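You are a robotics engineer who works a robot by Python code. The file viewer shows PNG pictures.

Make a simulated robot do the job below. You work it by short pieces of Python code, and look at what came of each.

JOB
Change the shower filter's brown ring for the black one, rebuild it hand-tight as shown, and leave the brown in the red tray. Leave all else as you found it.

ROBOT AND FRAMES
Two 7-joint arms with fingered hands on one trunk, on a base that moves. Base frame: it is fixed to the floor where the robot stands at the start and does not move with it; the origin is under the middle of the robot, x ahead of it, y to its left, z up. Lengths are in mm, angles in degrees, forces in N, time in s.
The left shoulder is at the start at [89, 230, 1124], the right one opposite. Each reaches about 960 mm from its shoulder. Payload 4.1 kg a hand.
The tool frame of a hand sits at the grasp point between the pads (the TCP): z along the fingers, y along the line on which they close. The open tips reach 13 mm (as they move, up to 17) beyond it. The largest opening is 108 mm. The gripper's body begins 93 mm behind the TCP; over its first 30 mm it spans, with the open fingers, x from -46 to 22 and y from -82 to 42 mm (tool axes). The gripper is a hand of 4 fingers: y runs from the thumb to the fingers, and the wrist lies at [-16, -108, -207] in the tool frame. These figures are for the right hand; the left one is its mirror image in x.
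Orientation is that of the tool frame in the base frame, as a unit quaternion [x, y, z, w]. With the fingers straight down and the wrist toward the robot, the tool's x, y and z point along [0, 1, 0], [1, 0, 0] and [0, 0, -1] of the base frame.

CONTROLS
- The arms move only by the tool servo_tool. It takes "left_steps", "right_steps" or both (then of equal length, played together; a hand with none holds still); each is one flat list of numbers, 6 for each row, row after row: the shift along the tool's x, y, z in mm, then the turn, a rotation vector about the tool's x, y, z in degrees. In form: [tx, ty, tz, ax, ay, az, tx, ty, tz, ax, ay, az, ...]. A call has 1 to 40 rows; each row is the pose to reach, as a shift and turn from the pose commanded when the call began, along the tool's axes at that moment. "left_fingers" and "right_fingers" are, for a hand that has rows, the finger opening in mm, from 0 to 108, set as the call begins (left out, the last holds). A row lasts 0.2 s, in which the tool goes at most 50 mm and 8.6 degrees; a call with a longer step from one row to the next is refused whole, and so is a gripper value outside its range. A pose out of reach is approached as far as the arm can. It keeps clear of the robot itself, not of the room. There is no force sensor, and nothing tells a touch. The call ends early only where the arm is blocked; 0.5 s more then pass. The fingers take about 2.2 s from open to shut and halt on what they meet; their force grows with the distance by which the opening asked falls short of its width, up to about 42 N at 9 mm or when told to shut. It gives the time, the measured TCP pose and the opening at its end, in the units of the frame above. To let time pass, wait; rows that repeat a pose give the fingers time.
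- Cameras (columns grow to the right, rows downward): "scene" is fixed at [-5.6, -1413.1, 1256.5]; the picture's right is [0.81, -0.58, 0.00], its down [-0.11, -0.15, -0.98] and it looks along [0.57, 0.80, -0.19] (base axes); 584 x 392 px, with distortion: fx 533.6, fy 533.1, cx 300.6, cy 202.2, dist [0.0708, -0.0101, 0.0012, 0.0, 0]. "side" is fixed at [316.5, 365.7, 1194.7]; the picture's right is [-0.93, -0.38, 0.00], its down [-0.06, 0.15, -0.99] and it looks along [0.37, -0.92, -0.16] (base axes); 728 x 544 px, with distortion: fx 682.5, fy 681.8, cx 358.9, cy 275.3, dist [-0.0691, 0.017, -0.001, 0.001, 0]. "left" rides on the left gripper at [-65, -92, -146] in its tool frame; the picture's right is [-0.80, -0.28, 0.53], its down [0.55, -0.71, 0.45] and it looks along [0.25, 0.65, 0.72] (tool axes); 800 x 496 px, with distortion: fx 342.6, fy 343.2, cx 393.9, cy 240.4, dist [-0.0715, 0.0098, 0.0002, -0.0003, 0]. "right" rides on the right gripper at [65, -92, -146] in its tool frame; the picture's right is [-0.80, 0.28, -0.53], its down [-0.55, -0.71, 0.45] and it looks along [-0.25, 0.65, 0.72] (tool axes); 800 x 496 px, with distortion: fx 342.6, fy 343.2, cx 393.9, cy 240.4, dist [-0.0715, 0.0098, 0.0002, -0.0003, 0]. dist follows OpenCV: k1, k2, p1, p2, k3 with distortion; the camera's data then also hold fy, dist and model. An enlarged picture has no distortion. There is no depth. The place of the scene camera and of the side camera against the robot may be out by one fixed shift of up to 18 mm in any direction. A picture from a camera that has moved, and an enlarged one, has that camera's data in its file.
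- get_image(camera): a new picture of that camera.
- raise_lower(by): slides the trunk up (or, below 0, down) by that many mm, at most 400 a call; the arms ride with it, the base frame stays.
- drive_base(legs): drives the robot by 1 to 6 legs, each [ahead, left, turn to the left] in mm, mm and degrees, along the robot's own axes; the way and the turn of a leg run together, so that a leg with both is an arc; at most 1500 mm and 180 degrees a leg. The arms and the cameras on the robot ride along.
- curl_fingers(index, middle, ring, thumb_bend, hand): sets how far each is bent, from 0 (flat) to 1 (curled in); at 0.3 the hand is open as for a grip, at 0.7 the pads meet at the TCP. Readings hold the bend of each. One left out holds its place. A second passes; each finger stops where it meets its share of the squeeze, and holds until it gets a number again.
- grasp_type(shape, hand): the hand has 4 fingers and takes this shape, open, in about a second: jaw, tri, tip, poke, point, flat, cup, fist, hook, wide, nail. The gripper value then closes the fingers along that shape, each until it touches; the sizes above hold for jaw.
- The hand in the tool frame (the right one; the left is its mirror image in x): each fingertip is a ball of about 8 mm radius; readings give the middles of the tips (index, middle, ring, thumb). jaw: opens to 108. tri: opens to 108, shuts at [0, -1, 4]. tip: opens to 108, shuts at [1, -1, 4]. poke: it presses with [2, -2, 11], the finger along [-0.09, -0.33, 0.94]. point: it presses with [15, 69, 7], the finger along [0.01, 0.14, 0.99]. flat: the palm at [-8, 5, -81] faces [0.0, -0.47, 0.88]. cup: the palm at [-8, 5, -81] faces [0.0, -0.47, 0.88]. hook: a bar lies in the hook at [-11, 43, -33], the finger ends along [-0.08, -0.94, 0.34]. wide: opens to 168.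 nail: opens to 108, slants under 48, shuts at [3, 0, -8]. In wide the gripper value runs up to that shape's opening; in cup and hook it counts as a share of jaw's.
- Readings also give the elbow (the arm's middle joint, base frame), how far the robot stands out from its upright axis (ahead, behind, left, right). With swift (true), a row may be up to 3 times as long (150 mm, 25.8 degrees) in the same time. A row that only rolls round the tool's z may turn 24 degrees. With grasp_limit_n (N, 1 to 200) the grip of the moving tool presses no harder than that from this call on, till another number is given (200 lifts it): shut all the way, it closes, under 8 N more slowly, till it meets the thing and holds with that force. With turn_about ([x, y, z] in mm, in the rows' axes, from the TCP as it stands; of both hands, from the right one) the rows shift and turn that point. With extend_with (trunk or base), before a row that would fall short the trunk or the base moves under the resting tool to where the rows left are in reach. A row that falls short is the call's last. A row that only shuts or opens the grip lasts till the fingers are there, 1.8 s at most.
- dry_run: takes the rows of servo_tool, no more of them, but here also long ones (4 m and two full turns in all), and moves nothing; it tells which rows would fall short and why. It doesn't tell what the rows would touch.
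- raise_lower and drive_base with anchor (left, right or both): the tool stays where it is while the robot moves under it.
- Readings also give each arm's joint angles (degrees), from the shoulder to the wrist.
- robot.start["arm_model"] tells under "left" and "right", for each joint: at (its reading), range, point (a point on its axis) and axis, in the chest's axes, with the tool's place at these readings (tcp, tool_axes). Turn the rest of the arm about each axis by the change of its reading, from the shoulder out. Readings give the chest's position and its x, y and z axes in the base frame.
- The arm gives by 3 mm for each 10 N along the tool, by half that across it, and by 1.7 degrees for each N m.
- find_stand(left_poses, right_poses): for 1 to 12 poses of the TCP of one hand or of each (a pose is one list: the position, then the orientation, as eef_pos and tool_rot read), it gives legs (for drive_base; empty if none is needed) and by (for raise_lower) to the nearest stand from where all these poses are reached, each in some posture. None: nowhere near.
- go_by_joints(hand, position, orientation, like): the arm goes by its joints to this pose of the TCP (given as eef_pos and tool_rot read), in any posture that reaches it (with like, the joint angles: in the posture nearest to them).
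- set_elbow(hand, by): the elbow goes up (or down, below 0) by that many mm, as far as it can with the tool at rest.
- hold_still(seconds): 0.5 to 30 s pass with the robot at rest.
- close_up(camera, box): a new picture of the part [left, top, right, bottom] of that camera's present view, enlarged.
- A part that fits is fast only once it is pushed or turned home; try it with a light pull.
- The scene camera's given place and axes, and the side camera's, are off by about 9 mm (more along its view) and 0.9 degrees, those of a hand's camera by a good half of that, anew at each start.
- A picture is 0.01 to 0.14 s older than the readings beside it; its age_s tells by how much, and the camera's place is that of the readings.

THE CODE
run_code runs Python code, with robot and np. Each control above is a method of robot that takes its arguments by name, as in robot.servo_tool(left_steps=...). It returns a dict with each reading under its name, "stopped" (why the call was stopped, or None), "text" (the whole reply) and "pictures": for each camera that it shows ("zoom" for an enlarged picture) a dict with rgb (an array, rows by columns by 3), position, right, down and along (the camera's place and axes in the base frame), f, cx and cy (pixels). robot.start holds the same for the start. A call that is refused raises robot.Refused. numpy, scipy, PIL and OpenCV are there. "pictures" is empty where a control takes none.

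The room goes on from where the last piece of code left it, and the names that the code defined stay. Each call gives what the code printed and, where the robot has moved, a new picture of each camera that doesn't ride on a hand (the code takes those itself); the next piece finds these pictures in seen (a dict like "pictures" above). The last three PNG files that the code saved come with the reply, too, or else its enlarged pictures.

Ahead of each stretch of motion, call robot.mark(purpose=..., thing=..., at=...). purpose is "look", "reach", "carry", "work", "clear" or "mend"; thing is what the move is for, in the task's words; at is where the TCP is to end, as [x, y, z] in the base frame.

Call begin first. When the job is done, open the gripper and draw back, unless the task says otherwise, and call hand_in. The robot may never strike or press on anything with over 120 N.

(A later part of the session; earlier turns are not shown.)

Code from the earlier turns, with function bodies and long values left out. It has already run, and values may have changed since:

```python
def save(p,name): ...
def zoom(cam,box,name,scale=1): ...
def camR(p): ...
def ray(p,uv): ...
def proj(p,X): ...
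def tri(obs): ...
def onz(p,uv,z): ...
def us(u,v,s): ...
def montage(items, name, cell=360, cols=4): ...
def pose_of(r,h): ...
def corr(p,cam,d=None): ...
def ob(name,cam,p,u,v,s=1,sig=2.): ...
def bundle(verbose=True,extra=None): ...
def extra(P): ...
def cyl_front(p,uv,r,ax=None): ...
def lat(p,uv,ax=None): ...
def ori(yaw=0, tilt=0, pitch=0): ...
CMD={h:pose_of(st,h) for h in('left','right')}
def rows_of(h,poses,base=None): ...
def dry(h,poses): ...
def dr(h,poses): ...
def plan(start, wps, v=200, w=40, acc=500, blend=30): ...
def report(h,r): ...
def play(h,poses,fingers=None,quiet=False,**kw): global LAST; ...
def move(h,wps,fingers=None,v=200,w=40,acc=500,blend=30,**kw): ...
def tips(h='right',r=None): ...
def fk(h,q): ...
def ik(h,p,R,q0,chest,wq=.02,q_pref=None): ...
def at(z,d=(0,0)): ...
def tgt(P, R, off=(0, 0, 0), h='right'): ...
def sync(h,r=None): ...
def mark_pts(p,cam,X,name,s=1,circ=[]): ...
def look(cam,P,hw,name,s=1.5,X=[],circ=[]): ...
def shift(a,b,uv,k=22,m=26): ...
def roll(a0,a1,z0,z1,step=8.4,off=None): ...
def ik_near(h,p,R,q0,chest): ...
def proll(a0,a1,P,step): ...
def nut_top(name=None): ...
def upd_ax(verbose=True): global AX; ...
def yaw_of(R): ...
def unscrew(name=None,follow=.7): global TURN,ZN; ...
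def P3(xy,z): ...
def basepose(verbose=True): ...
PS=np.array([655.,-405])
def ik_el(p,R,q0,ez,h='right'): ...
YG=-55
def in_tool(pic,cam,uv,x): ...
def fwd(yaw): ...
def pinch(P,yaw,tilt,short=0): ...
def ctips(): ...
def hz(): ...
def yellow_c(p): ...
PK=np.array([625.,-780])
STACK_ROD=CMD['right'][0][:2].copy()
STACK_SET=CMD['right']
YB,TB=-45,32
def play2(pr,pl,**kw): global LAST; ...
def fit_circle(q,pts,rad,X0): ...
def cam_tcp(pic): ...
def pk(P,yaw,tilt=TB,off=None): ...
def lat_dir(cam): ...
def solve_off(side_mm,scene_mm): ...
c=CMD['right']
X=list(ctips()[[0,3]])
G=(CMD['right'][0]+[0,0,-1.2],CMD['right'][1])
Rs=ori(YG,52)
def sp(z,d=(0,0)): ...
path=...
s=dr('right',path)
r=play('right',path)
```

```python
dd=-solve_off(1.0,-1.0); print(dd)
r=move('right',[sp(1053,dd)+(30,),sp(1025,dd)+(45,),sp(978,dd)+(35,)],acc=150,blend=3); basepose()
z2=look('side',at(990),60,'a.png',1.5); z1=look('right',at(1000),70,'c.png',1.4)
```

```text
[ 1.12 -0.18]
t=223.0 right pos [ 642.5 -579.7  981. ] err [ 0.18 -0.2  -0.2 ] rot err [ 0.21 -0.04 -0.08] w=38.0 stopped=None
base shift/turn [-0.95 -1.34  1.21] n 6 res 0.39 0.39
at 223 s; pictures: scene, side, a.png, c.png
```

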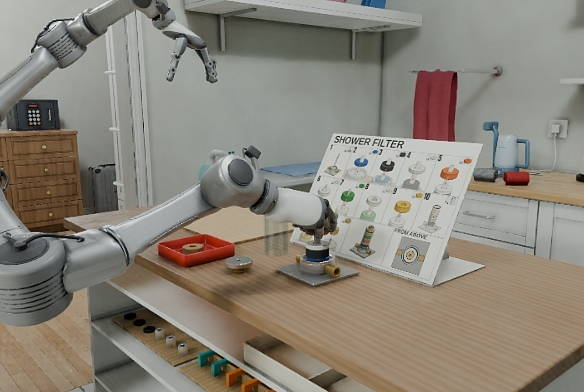

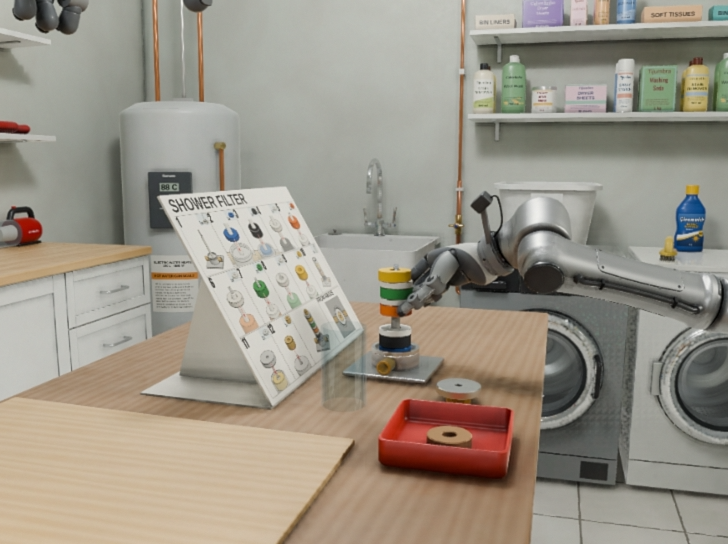

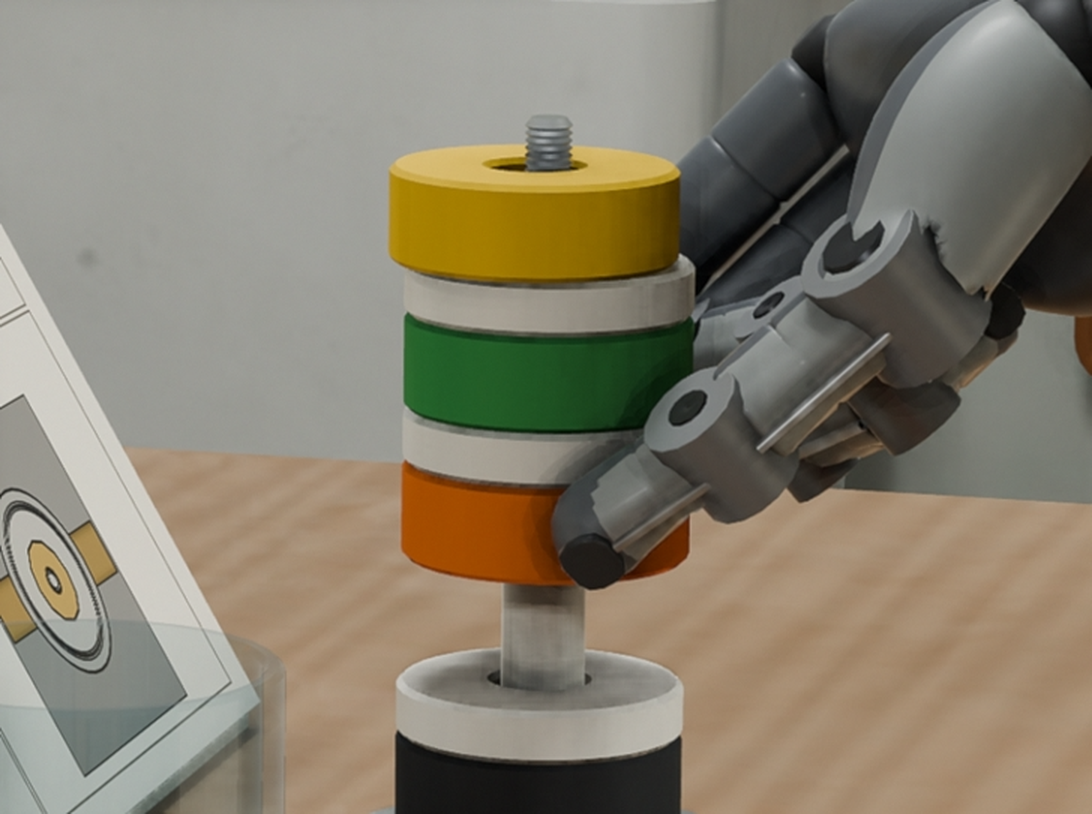

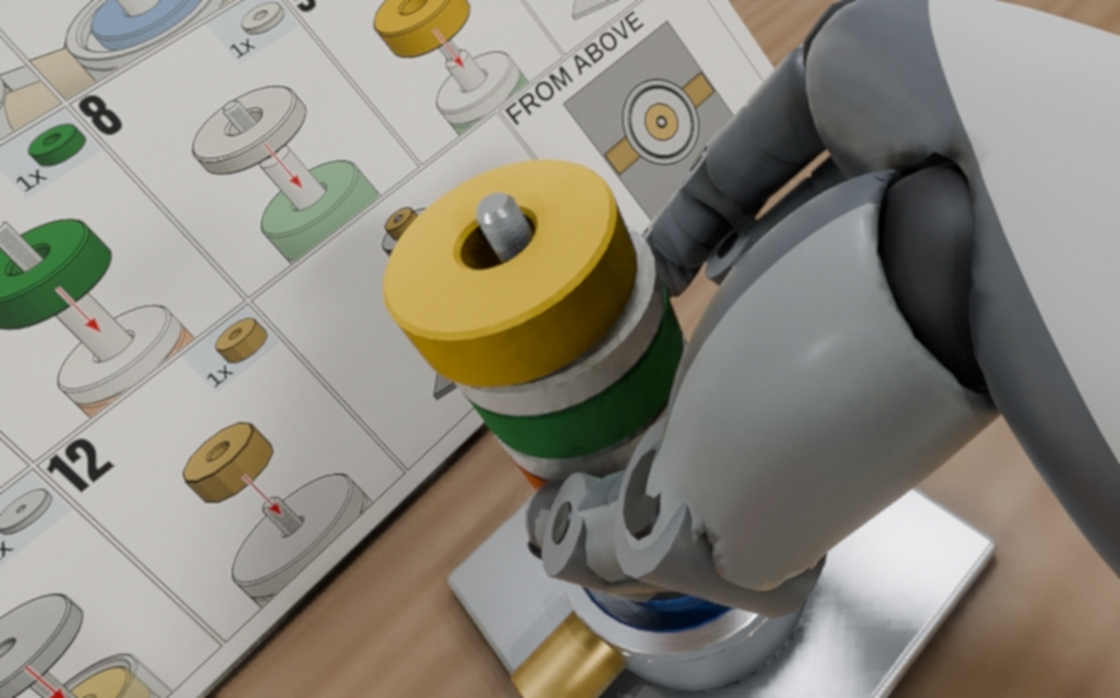

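```python
r=move('right',[sp(955.6,dd)],v=20,acc=100); basepose()
z2=look('side',at(975),70,'a.png',1.5); z1=look('right',at(990),70,'c.png',1.4)
```

```text
t=224.8 right pos [ 642.8 -579.5  959.9] err [0.48 0.   1.1 ] rot err [0.08 0.02 0.14] w=38.3 stopped=None
base shift/turn [-0.93 -1.37  1.2 ] n 6 res 0.45 0.45
at 225 s; pictures: scene, side, a.png, c.png
```

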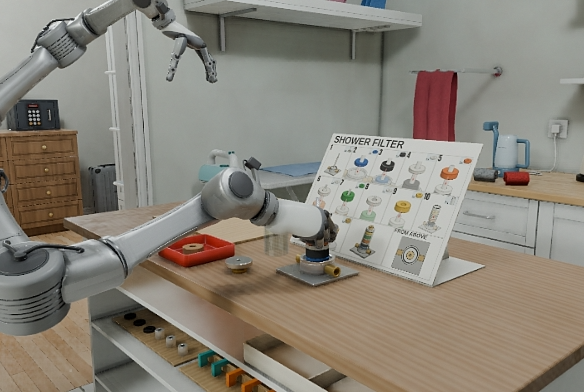

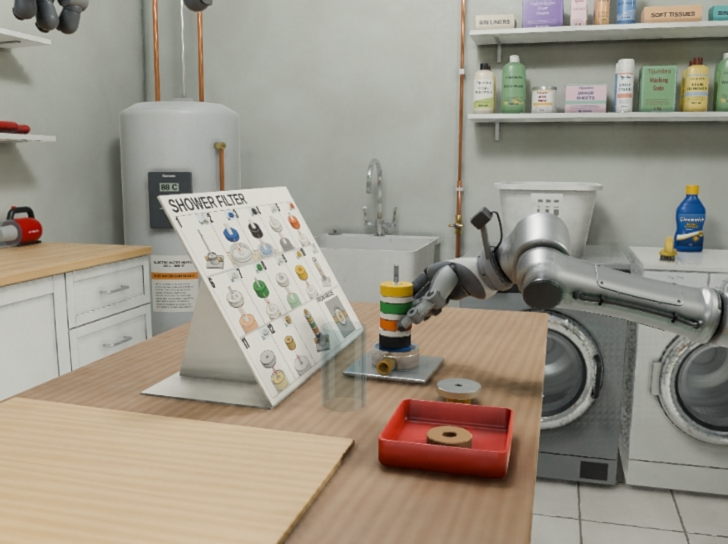

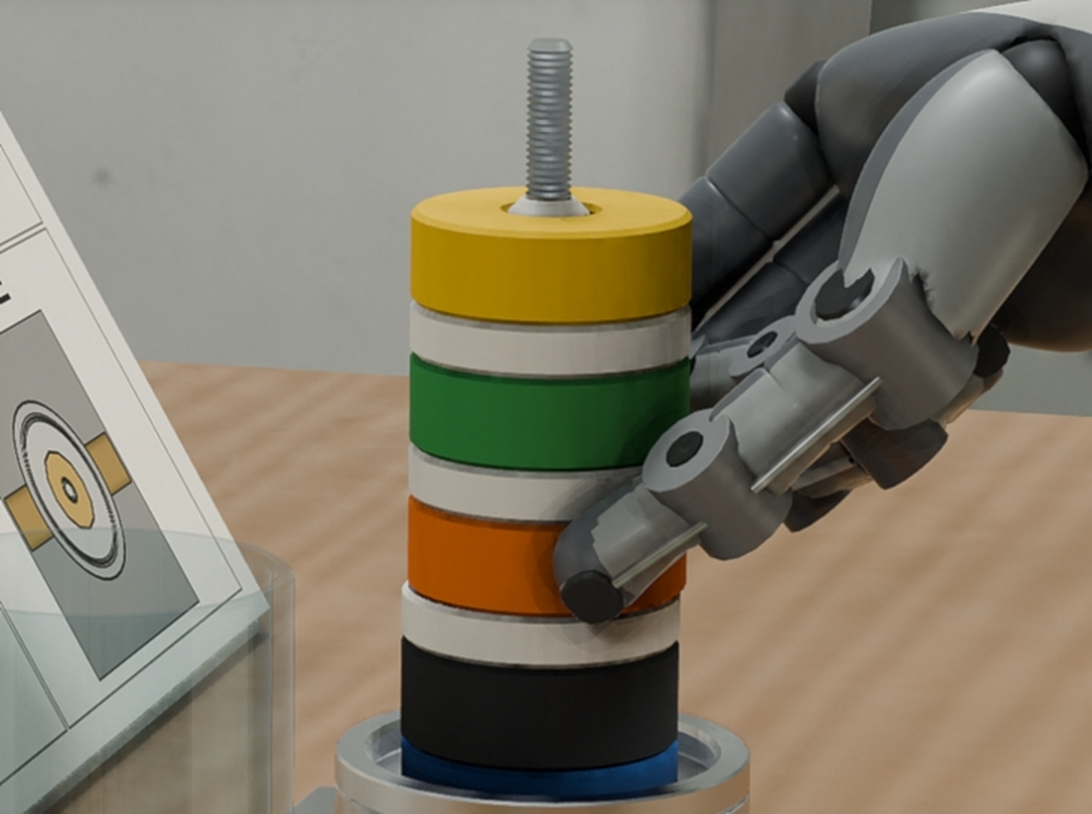

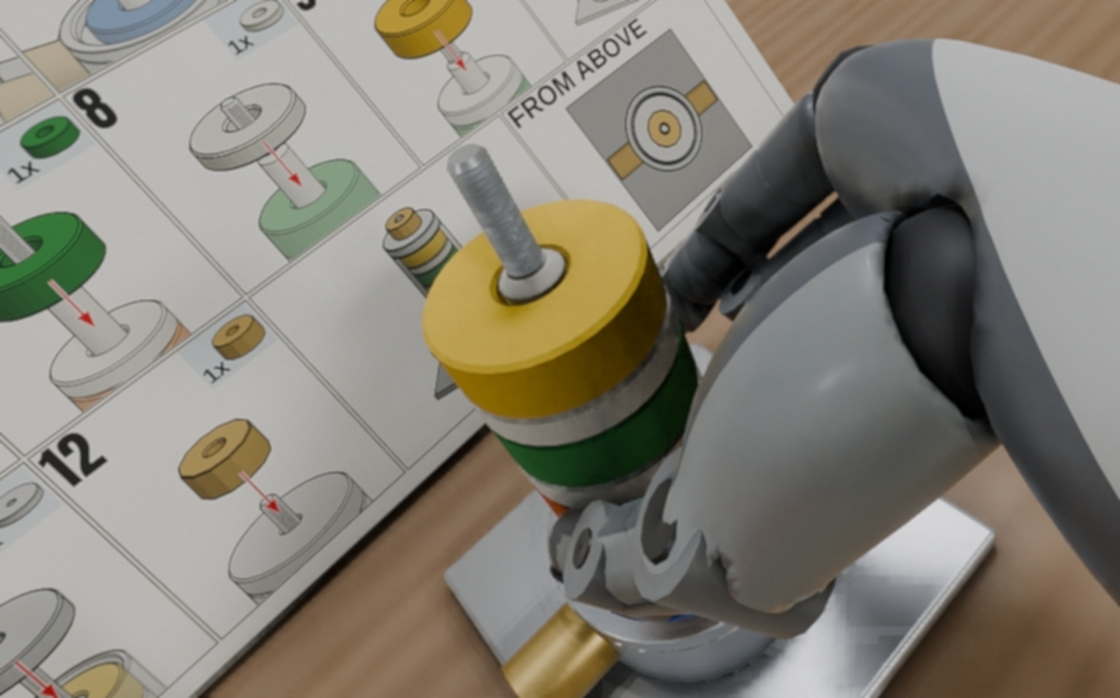

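```python
robot.mark(purpose='clear',thing='upper rings (orange and those on it)',at=[585,-612,1000])
c=CMD['right']
r=play('right',[(c[0]+[0,0,-.5],c[1])]*2+plan(c,[(c[0]-fwd(YG)*66+[0,0,45],c[1])],v=110,acc=300),fingers=68)
z2=look('side',at(975),70,'c.png',1.5)
robot.mark(purpose='reach',thing='clear sleeve',at=[655,-405,973])
LAST=robot.grasp_type(shape='tri',hand='right')
path=plan(CMD['right'],[(np.array([560,-540,1045.]),ori(-35,28)),(P3(PS+[-10,-10],1035),ori(-15)),(P3(PS,1000),ori(-15),120),(P3(PS,973),ori(-15),70)],blend=[35,30,8],v=180)
s=dr('right',path); print(len(path),s); assert s=='ok'
r=play('right',path,fingers=80); print(r['right_joint angles'],r['right_elbow'],r['right_fingertips'])
X=list(ctips()[[0,1,3]])
z2=look('side',P3(PS,935),80,'a.png',1.5,X,circ=[(P3(PS,878.6),29),(P3(PS,983.4),29)]); z3=look('scene',P3(PS,935),80,'b.png',1.8,X,circ=[(P3(PS,878.6),29),(P3(PS,983.4),29)])
```

```text
t=227.8 right pos [ 588.1 -617.1 1001.6] err [-0.15  0.26 -2.2 ] rot err [0.13 0.04 0.04] w=71.1 stopped=None
13 ok
t=231.7 right pos [ 655.2 -404.5  972.1] err [ 0.2  0.5 -0.9] rot err [0.   0.   0.05] w=78.9 stopped=None
[-48.7, 140.9, 34.9, 110.1, 75.0, -37.8, 79.9] [241.9, -494.2, 1315.4] [[9.2, 49.1, 3.7], [-9.6, 48.9, 4.1], [-26.7, -7.7, -60.7], [-4.7, -47.3, 2.9]]
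at 232 s; pictures: scene, side, c.png, a.png, b.png
```

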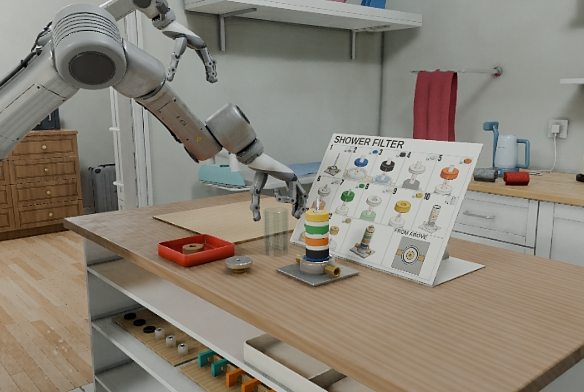

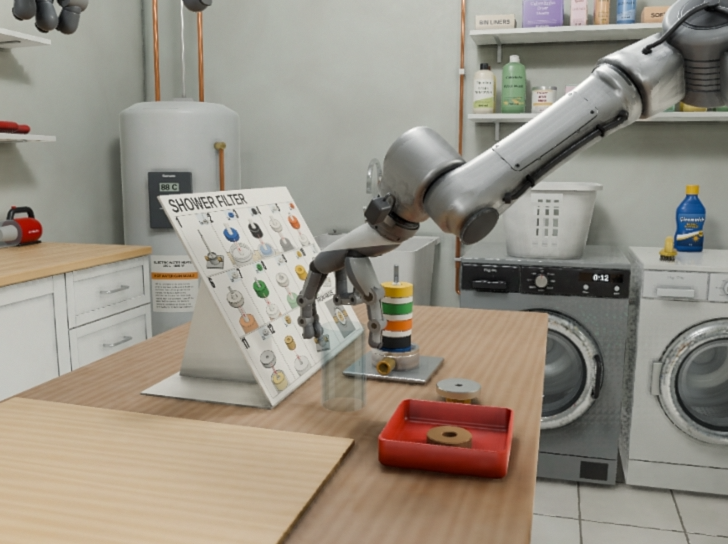

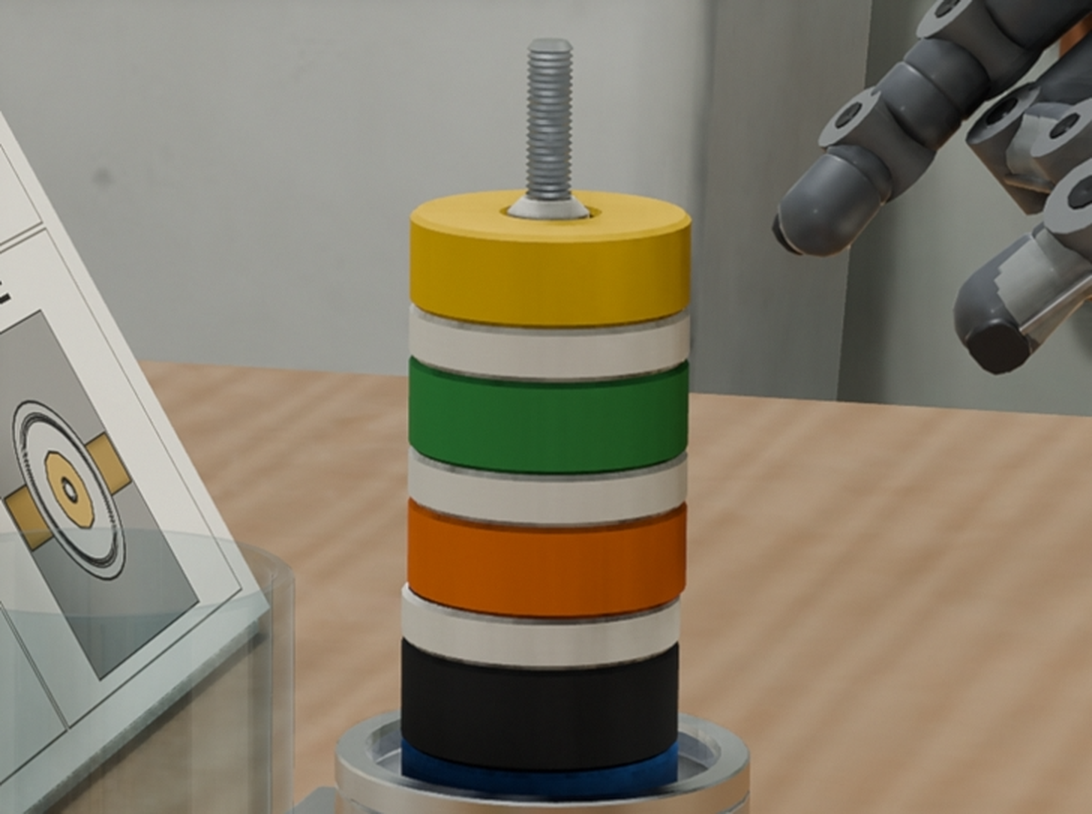

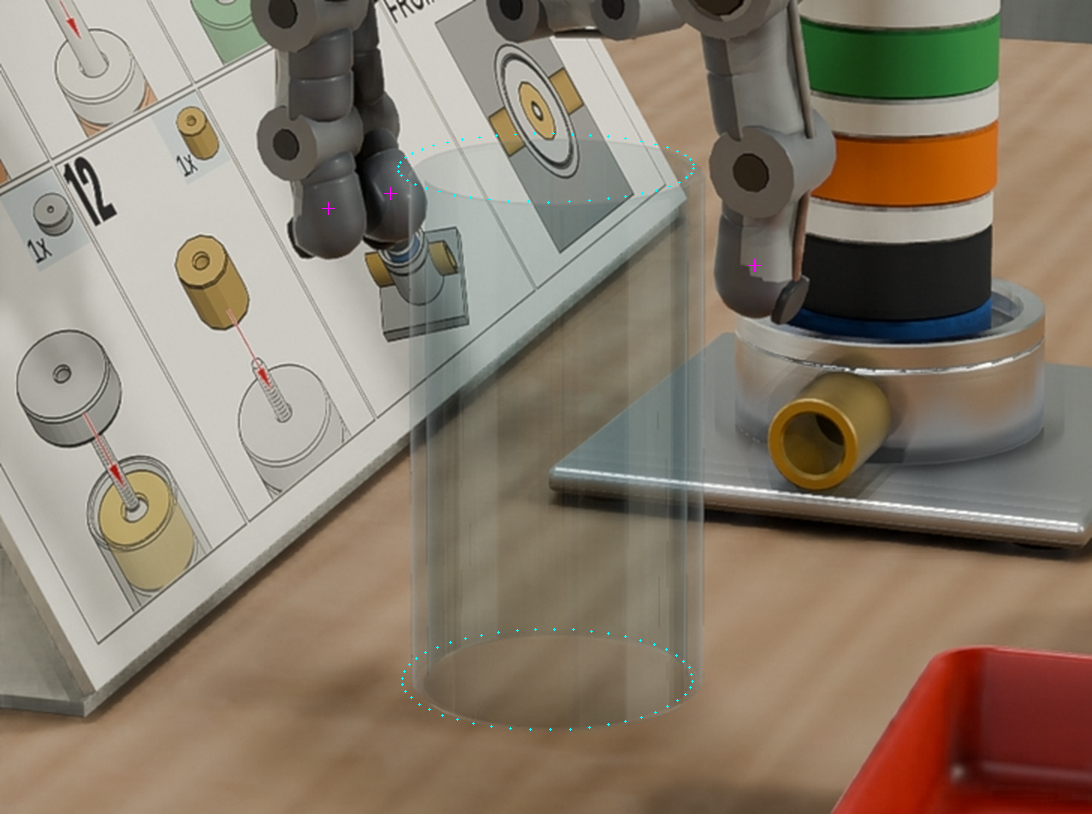

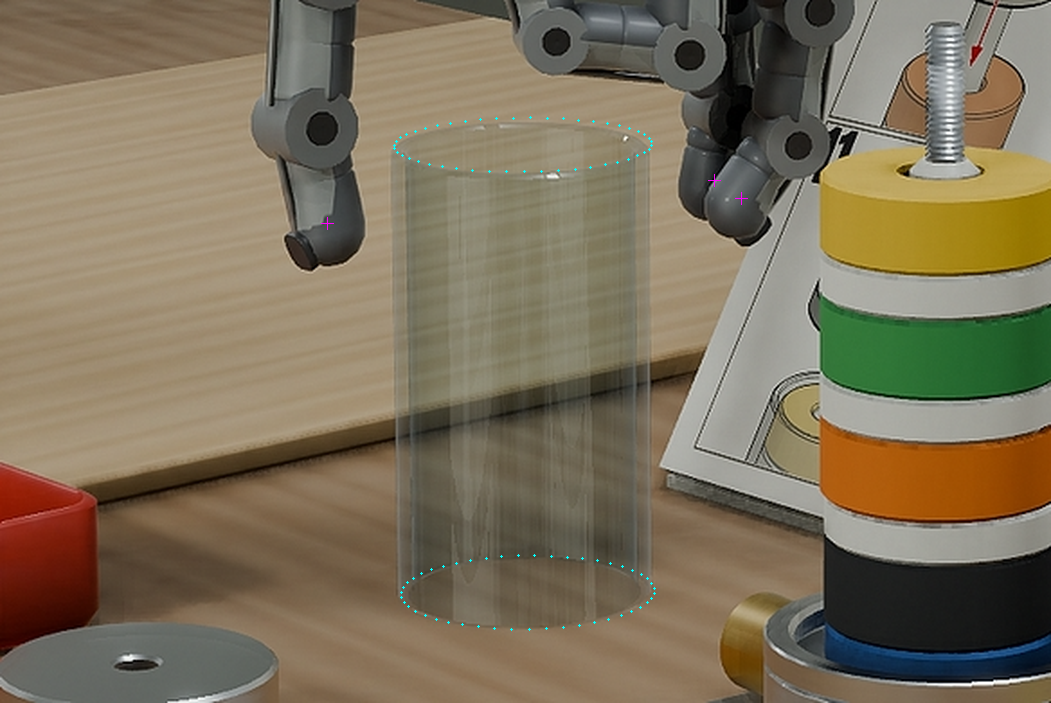

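```python
upd_ax(); OFFS=np.array([-1.5,-1.2,0.])
def sl(P,yaw=-15): return tgt(np.array(P,float),ori(yaw),OFFS)
c=CMD['right']
path=plan(c,[(c[0]+[0,0,120],c[1],150),sl(at(1160,(3,60)))+(150,),sl(at(1158))+(100,),sl(at(1118))+(70,)],blend=[50,25,14],acc=300)
p2=path+plan(path[-1],[sl(at(1003))],v=100)
s=dr('right',p2); print(len(path),s); assert s=='ok'
r=play('right',[c],fingers=30,grasp_limit_n=14); print(r['right_fingertips'])
robot.mark(purpose='carry',thing='clear sleeve',at=[644,-575,1003])
r=play('right',path); print(r['right_joint angles'],r['right_elbow'],r['right_fingertips'])
z2=look('side',at(1065),80,'a.png',1.5,circ=[(at(1023),29),(at(1128),29)]); z3=look('scene',at(1065),80,'b.png',1.8,circ=[(at(1023),29),(at(1128),29)]); z1=look('right',at(1030),60,'c.png',1.4,circ=[(at(1023),29)])
```

```text
base shift/turn [-1.01 -1.29  1.23] n 6 res 0.32 0.32
16 ok
t=233.2 right pos [ 655.  -404.5  972.4] err [ 0.   0.5 -0.6] rot err [0.   0.   0.05] w=50.3 stopped=None
[[9.9, 32.0, 3.6], [-8.9, 33.1, 4.1], [-27.1, -8.8, -65.0], [-2.9, -33.5, 3.4]]
t=237.0 right pos [ 645.2 -575.4 1118.3] err [ 0.24 -0.14  0.3 ] rot err [0.   0.   0.05] w=48.9 stopped=None
[-40.6, 131.7, 40.2, 84.1, 107.4, -52.7, 30.9] [192.3, -527.4, 1311.1] [[9.9, 32.0, 3.6], [-8.9, 33.1, 4.1], [-27.4, -4.3, -72.1], [-2.9, -33.5, 3.4]]
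at 237 s; pictures: scene, side, a.png, b.png, c.png
```

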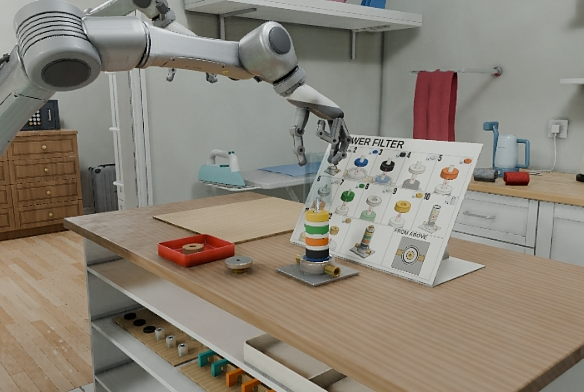

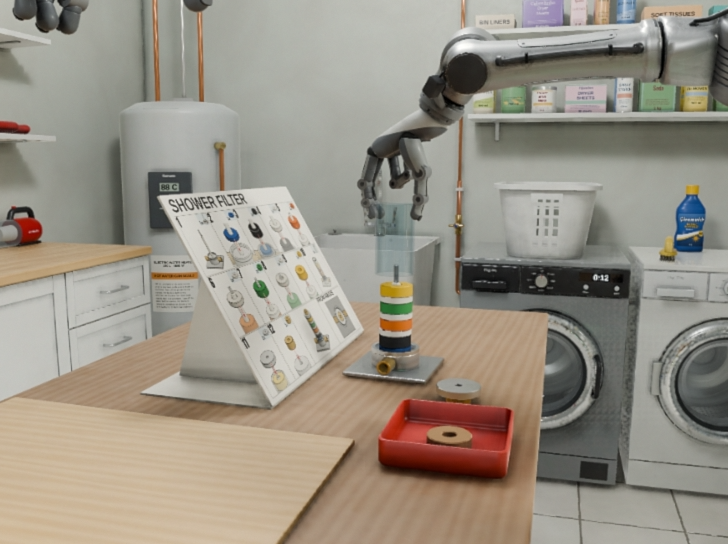

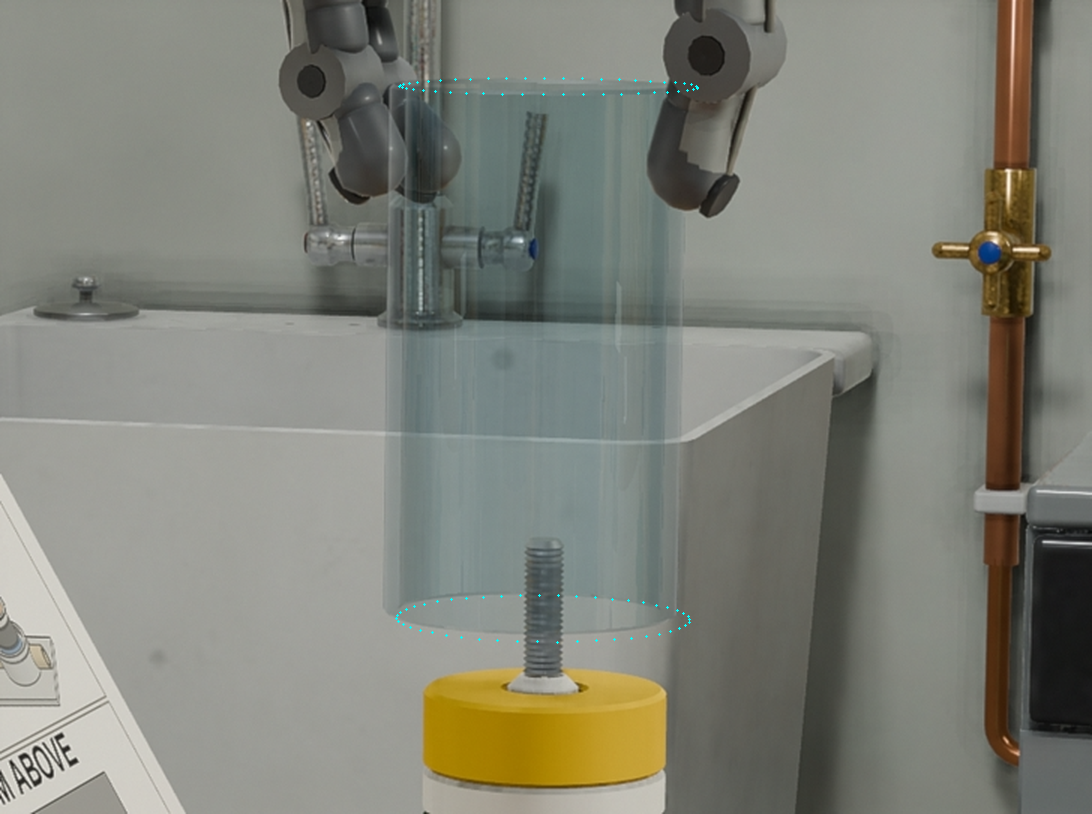

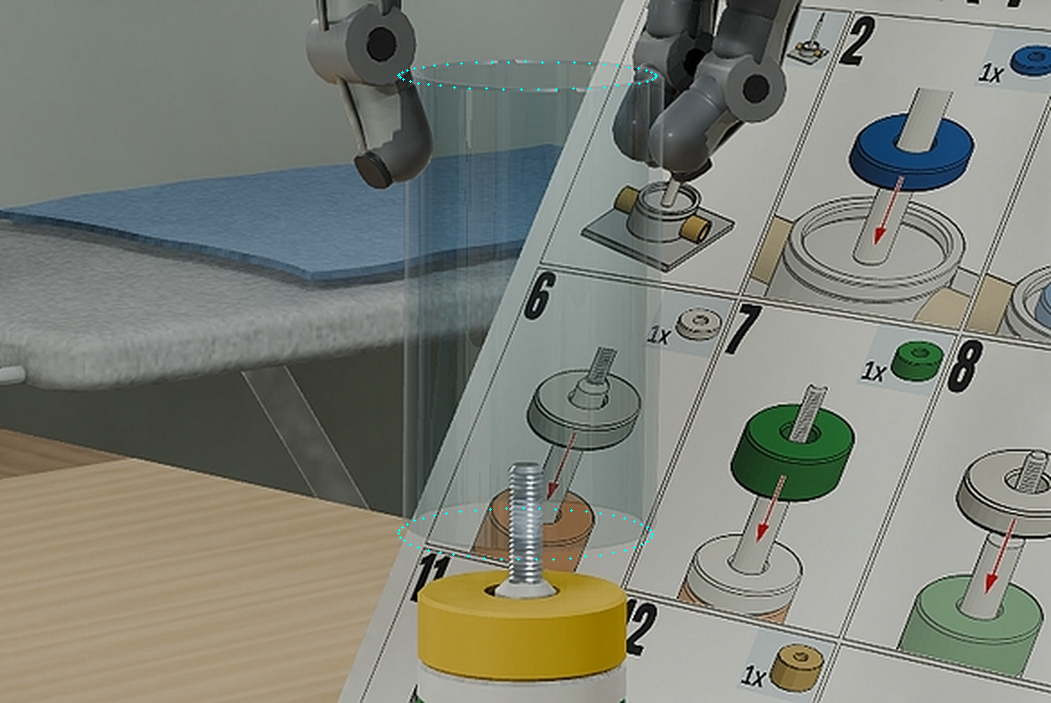

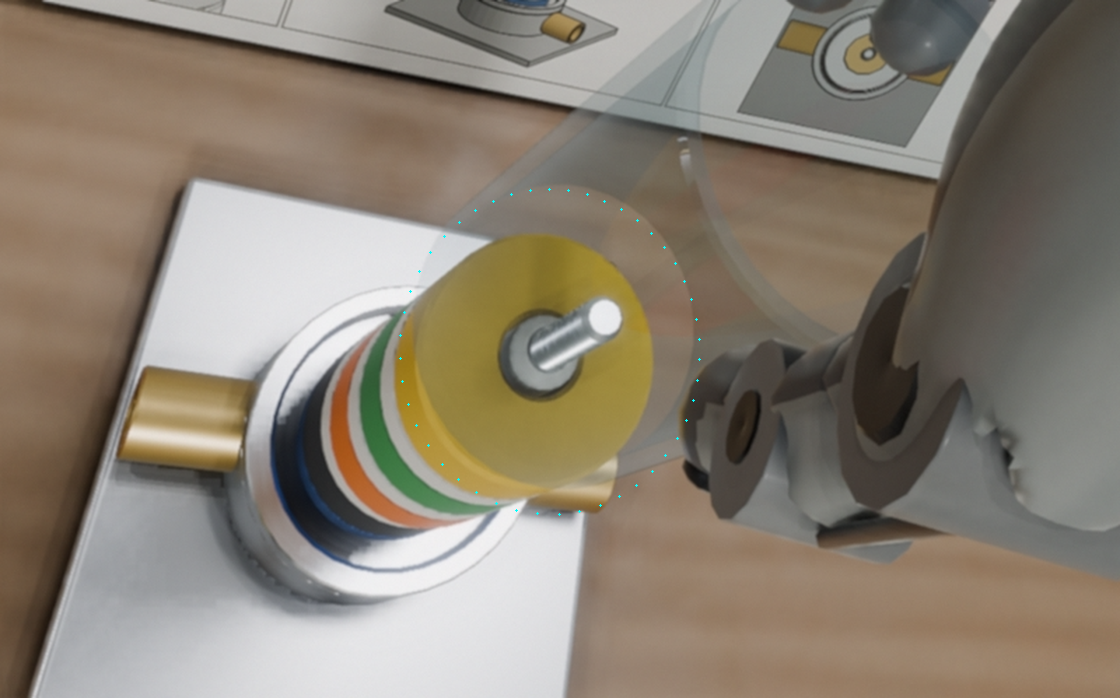

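```python
dd=-solve_off(-2.6,1.1); print(dd)
r=move('right',[sl(at(1112,dd))+(15,),sl(at(1095,dd))+(30,)],acc=150,blend=2); basepose()
z2=look('side',at(1020),60,'a.png',1.5,circ=[(at(1001),29)]); z3=look('scene',at(1020),60,'b.png',1.8,circ=[(at(1001),29)])
```

```text
[-2.32 -1.23]
t=239.2 right pos [ 642.1 -576.1 1095.8] err [-0.53  0.39  0.8 ] rot err [-0.09 -0.07  0.05] w=48.9 stopped=None
base shift/turn [-1.   -1.41  1.22] n 6 res 0.87 0.87
at 239 s; pictures: scene, side, a.png, b.png
```

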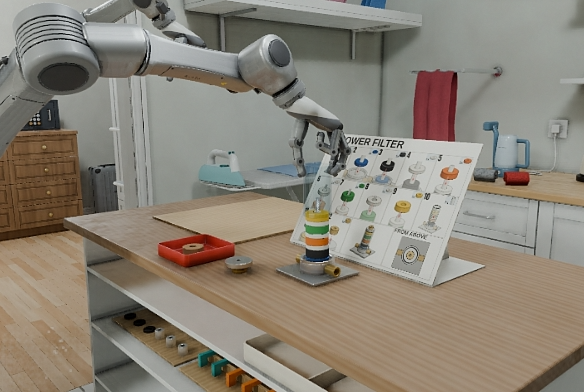

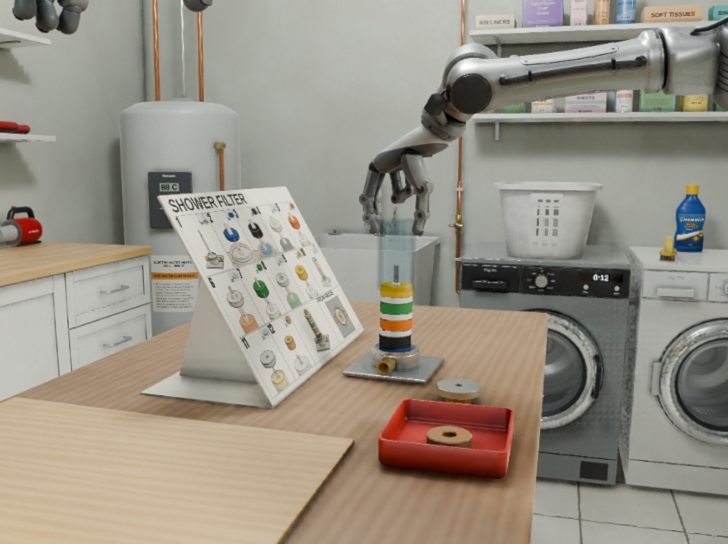

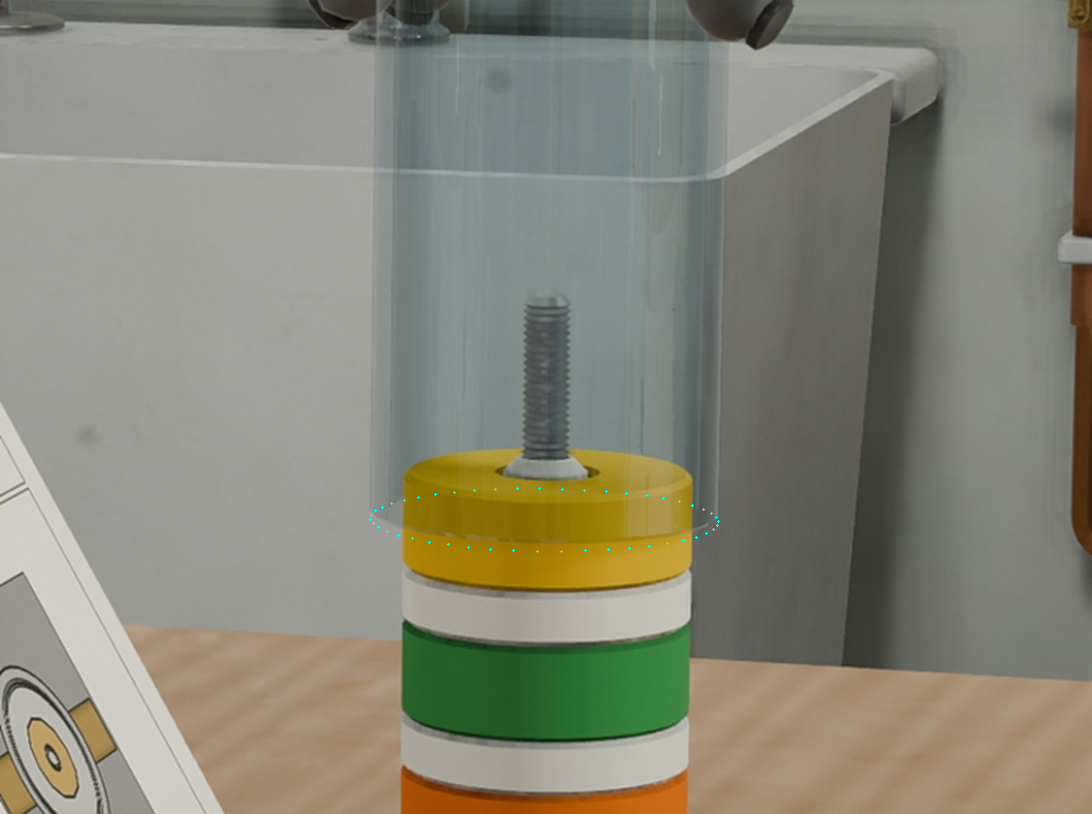

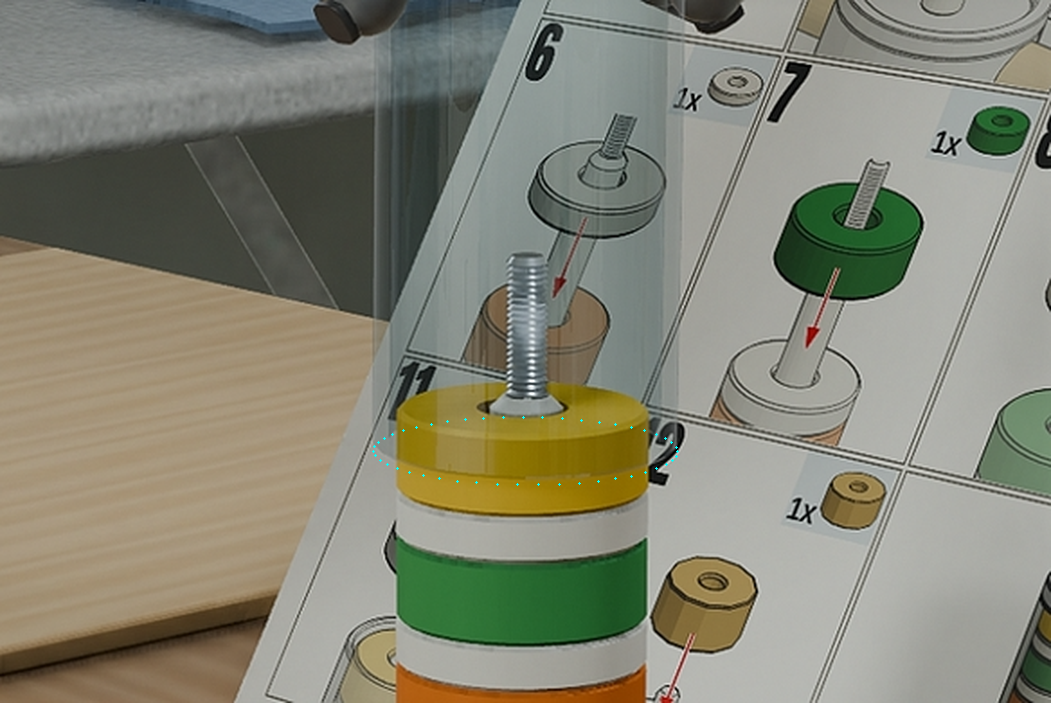

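```python
r=move('right',[sl(at(1011,dd))],v=55,acc=150); basepose(); print(r['right_joint angles'])
z2=look('side',at(935),60,'a.png',1.5,circ=[(at(918),29)]); z3=look('scene',at(935),60,'b.png',1.8,circ=[(at(918),29)])
```

```text
t=241.6 right pos [ 642.1 -576.3 1012.2] err [-0.53  0.19  1.2 ] rot err [-0.02 -0.16  0.05] w=48.9 stopped=None
base shift/turn [-1.05 -1.22  1.26] n 6 res 0.5 0.5
[-47.9, 129.6, 35.6, 93.4, 96.7, -39.3, 41.5]
at 242 s; pictures: scene, side, a.png, b.png
```

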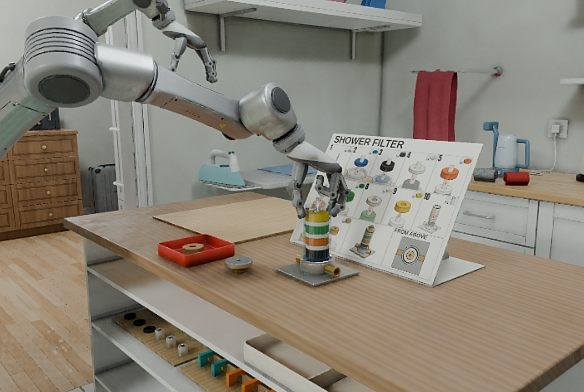

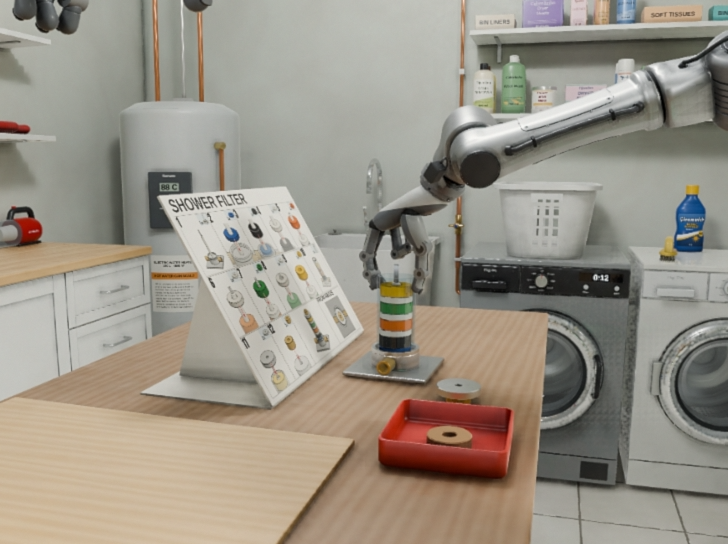

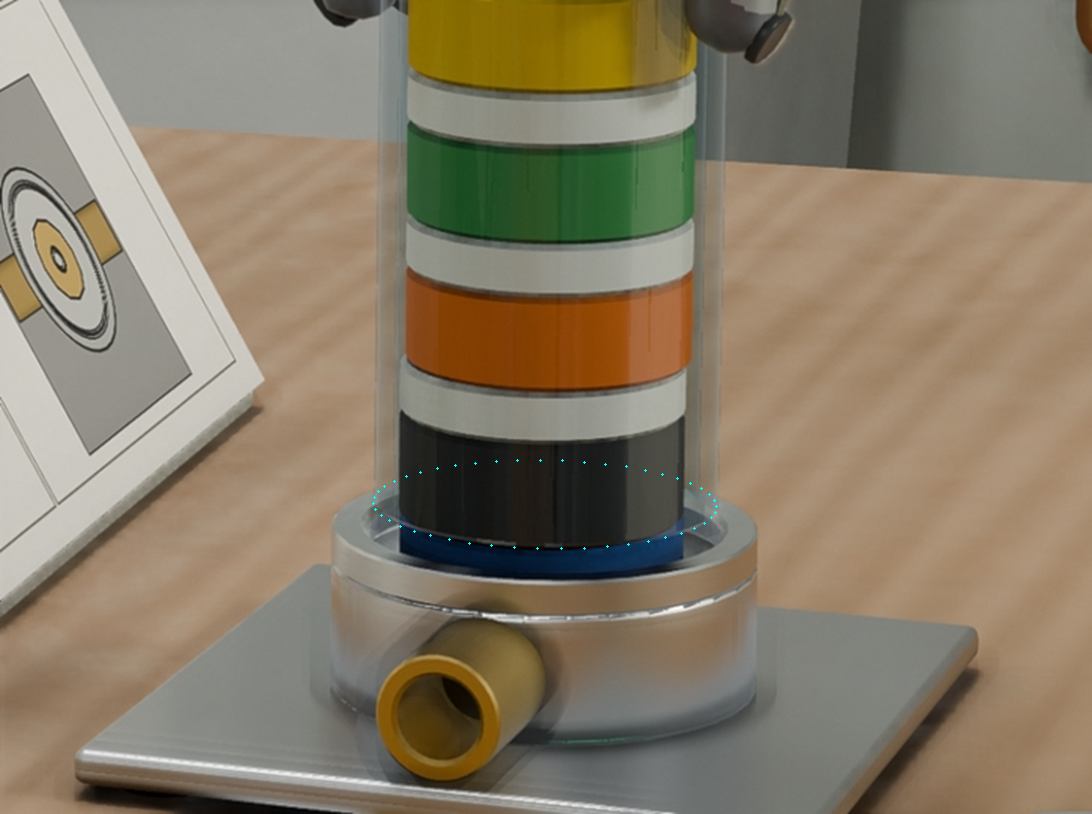

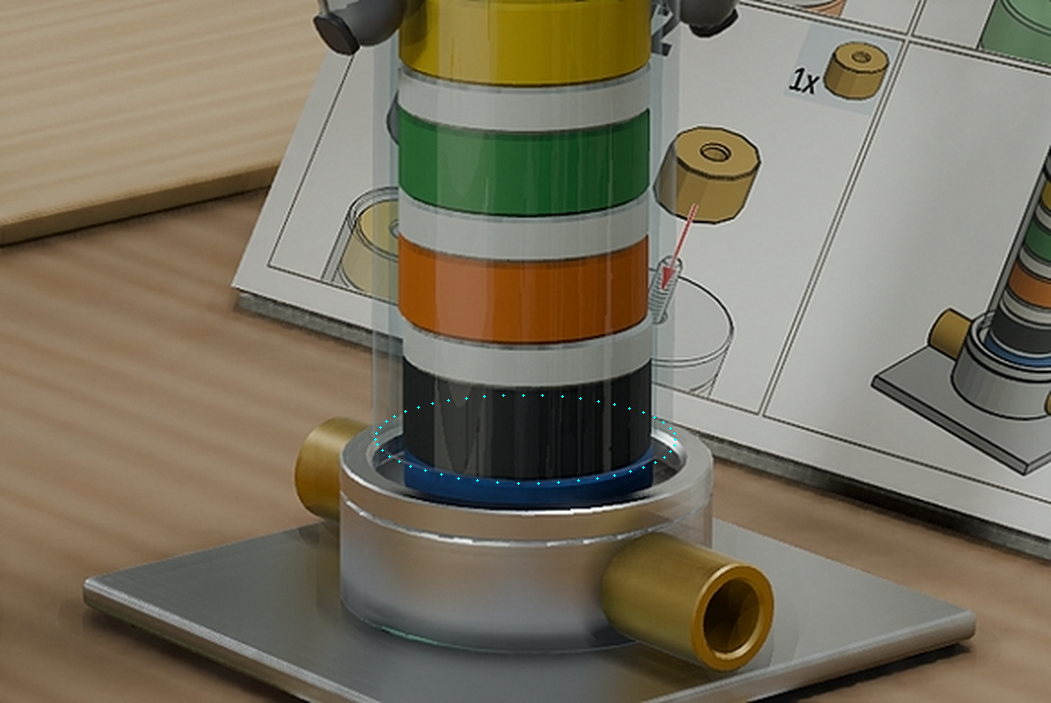

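```python
dd2=dd-solve_off(.2,-.6)
robot.mark(purpose='work',thing='clear sleeve',at=[642,-577,1000])
r=move('right',[sl(at(999.8,dd2))],v=18,acc=100); basepose()
z2=look('side',at(975),85,'a.png',1.5,circ=[(at(1013.4),29)]); z3=look('scene',at(975),85,'b.png',1.8,circ=[(at(1013.4),29)])
```

```text
t=242.9 right pos [ 642.1 -575.6 1002.5] err [-0.92  1.37  2.7 ] rot err [ 0.05 -0.25  0.14] w=49.3 stopped=None
base shift/turn [-1.04 -1.16  1.27] n 6 res 0.52 0.52
at 243 s; pictures: scene, side, a.png, b.png
```

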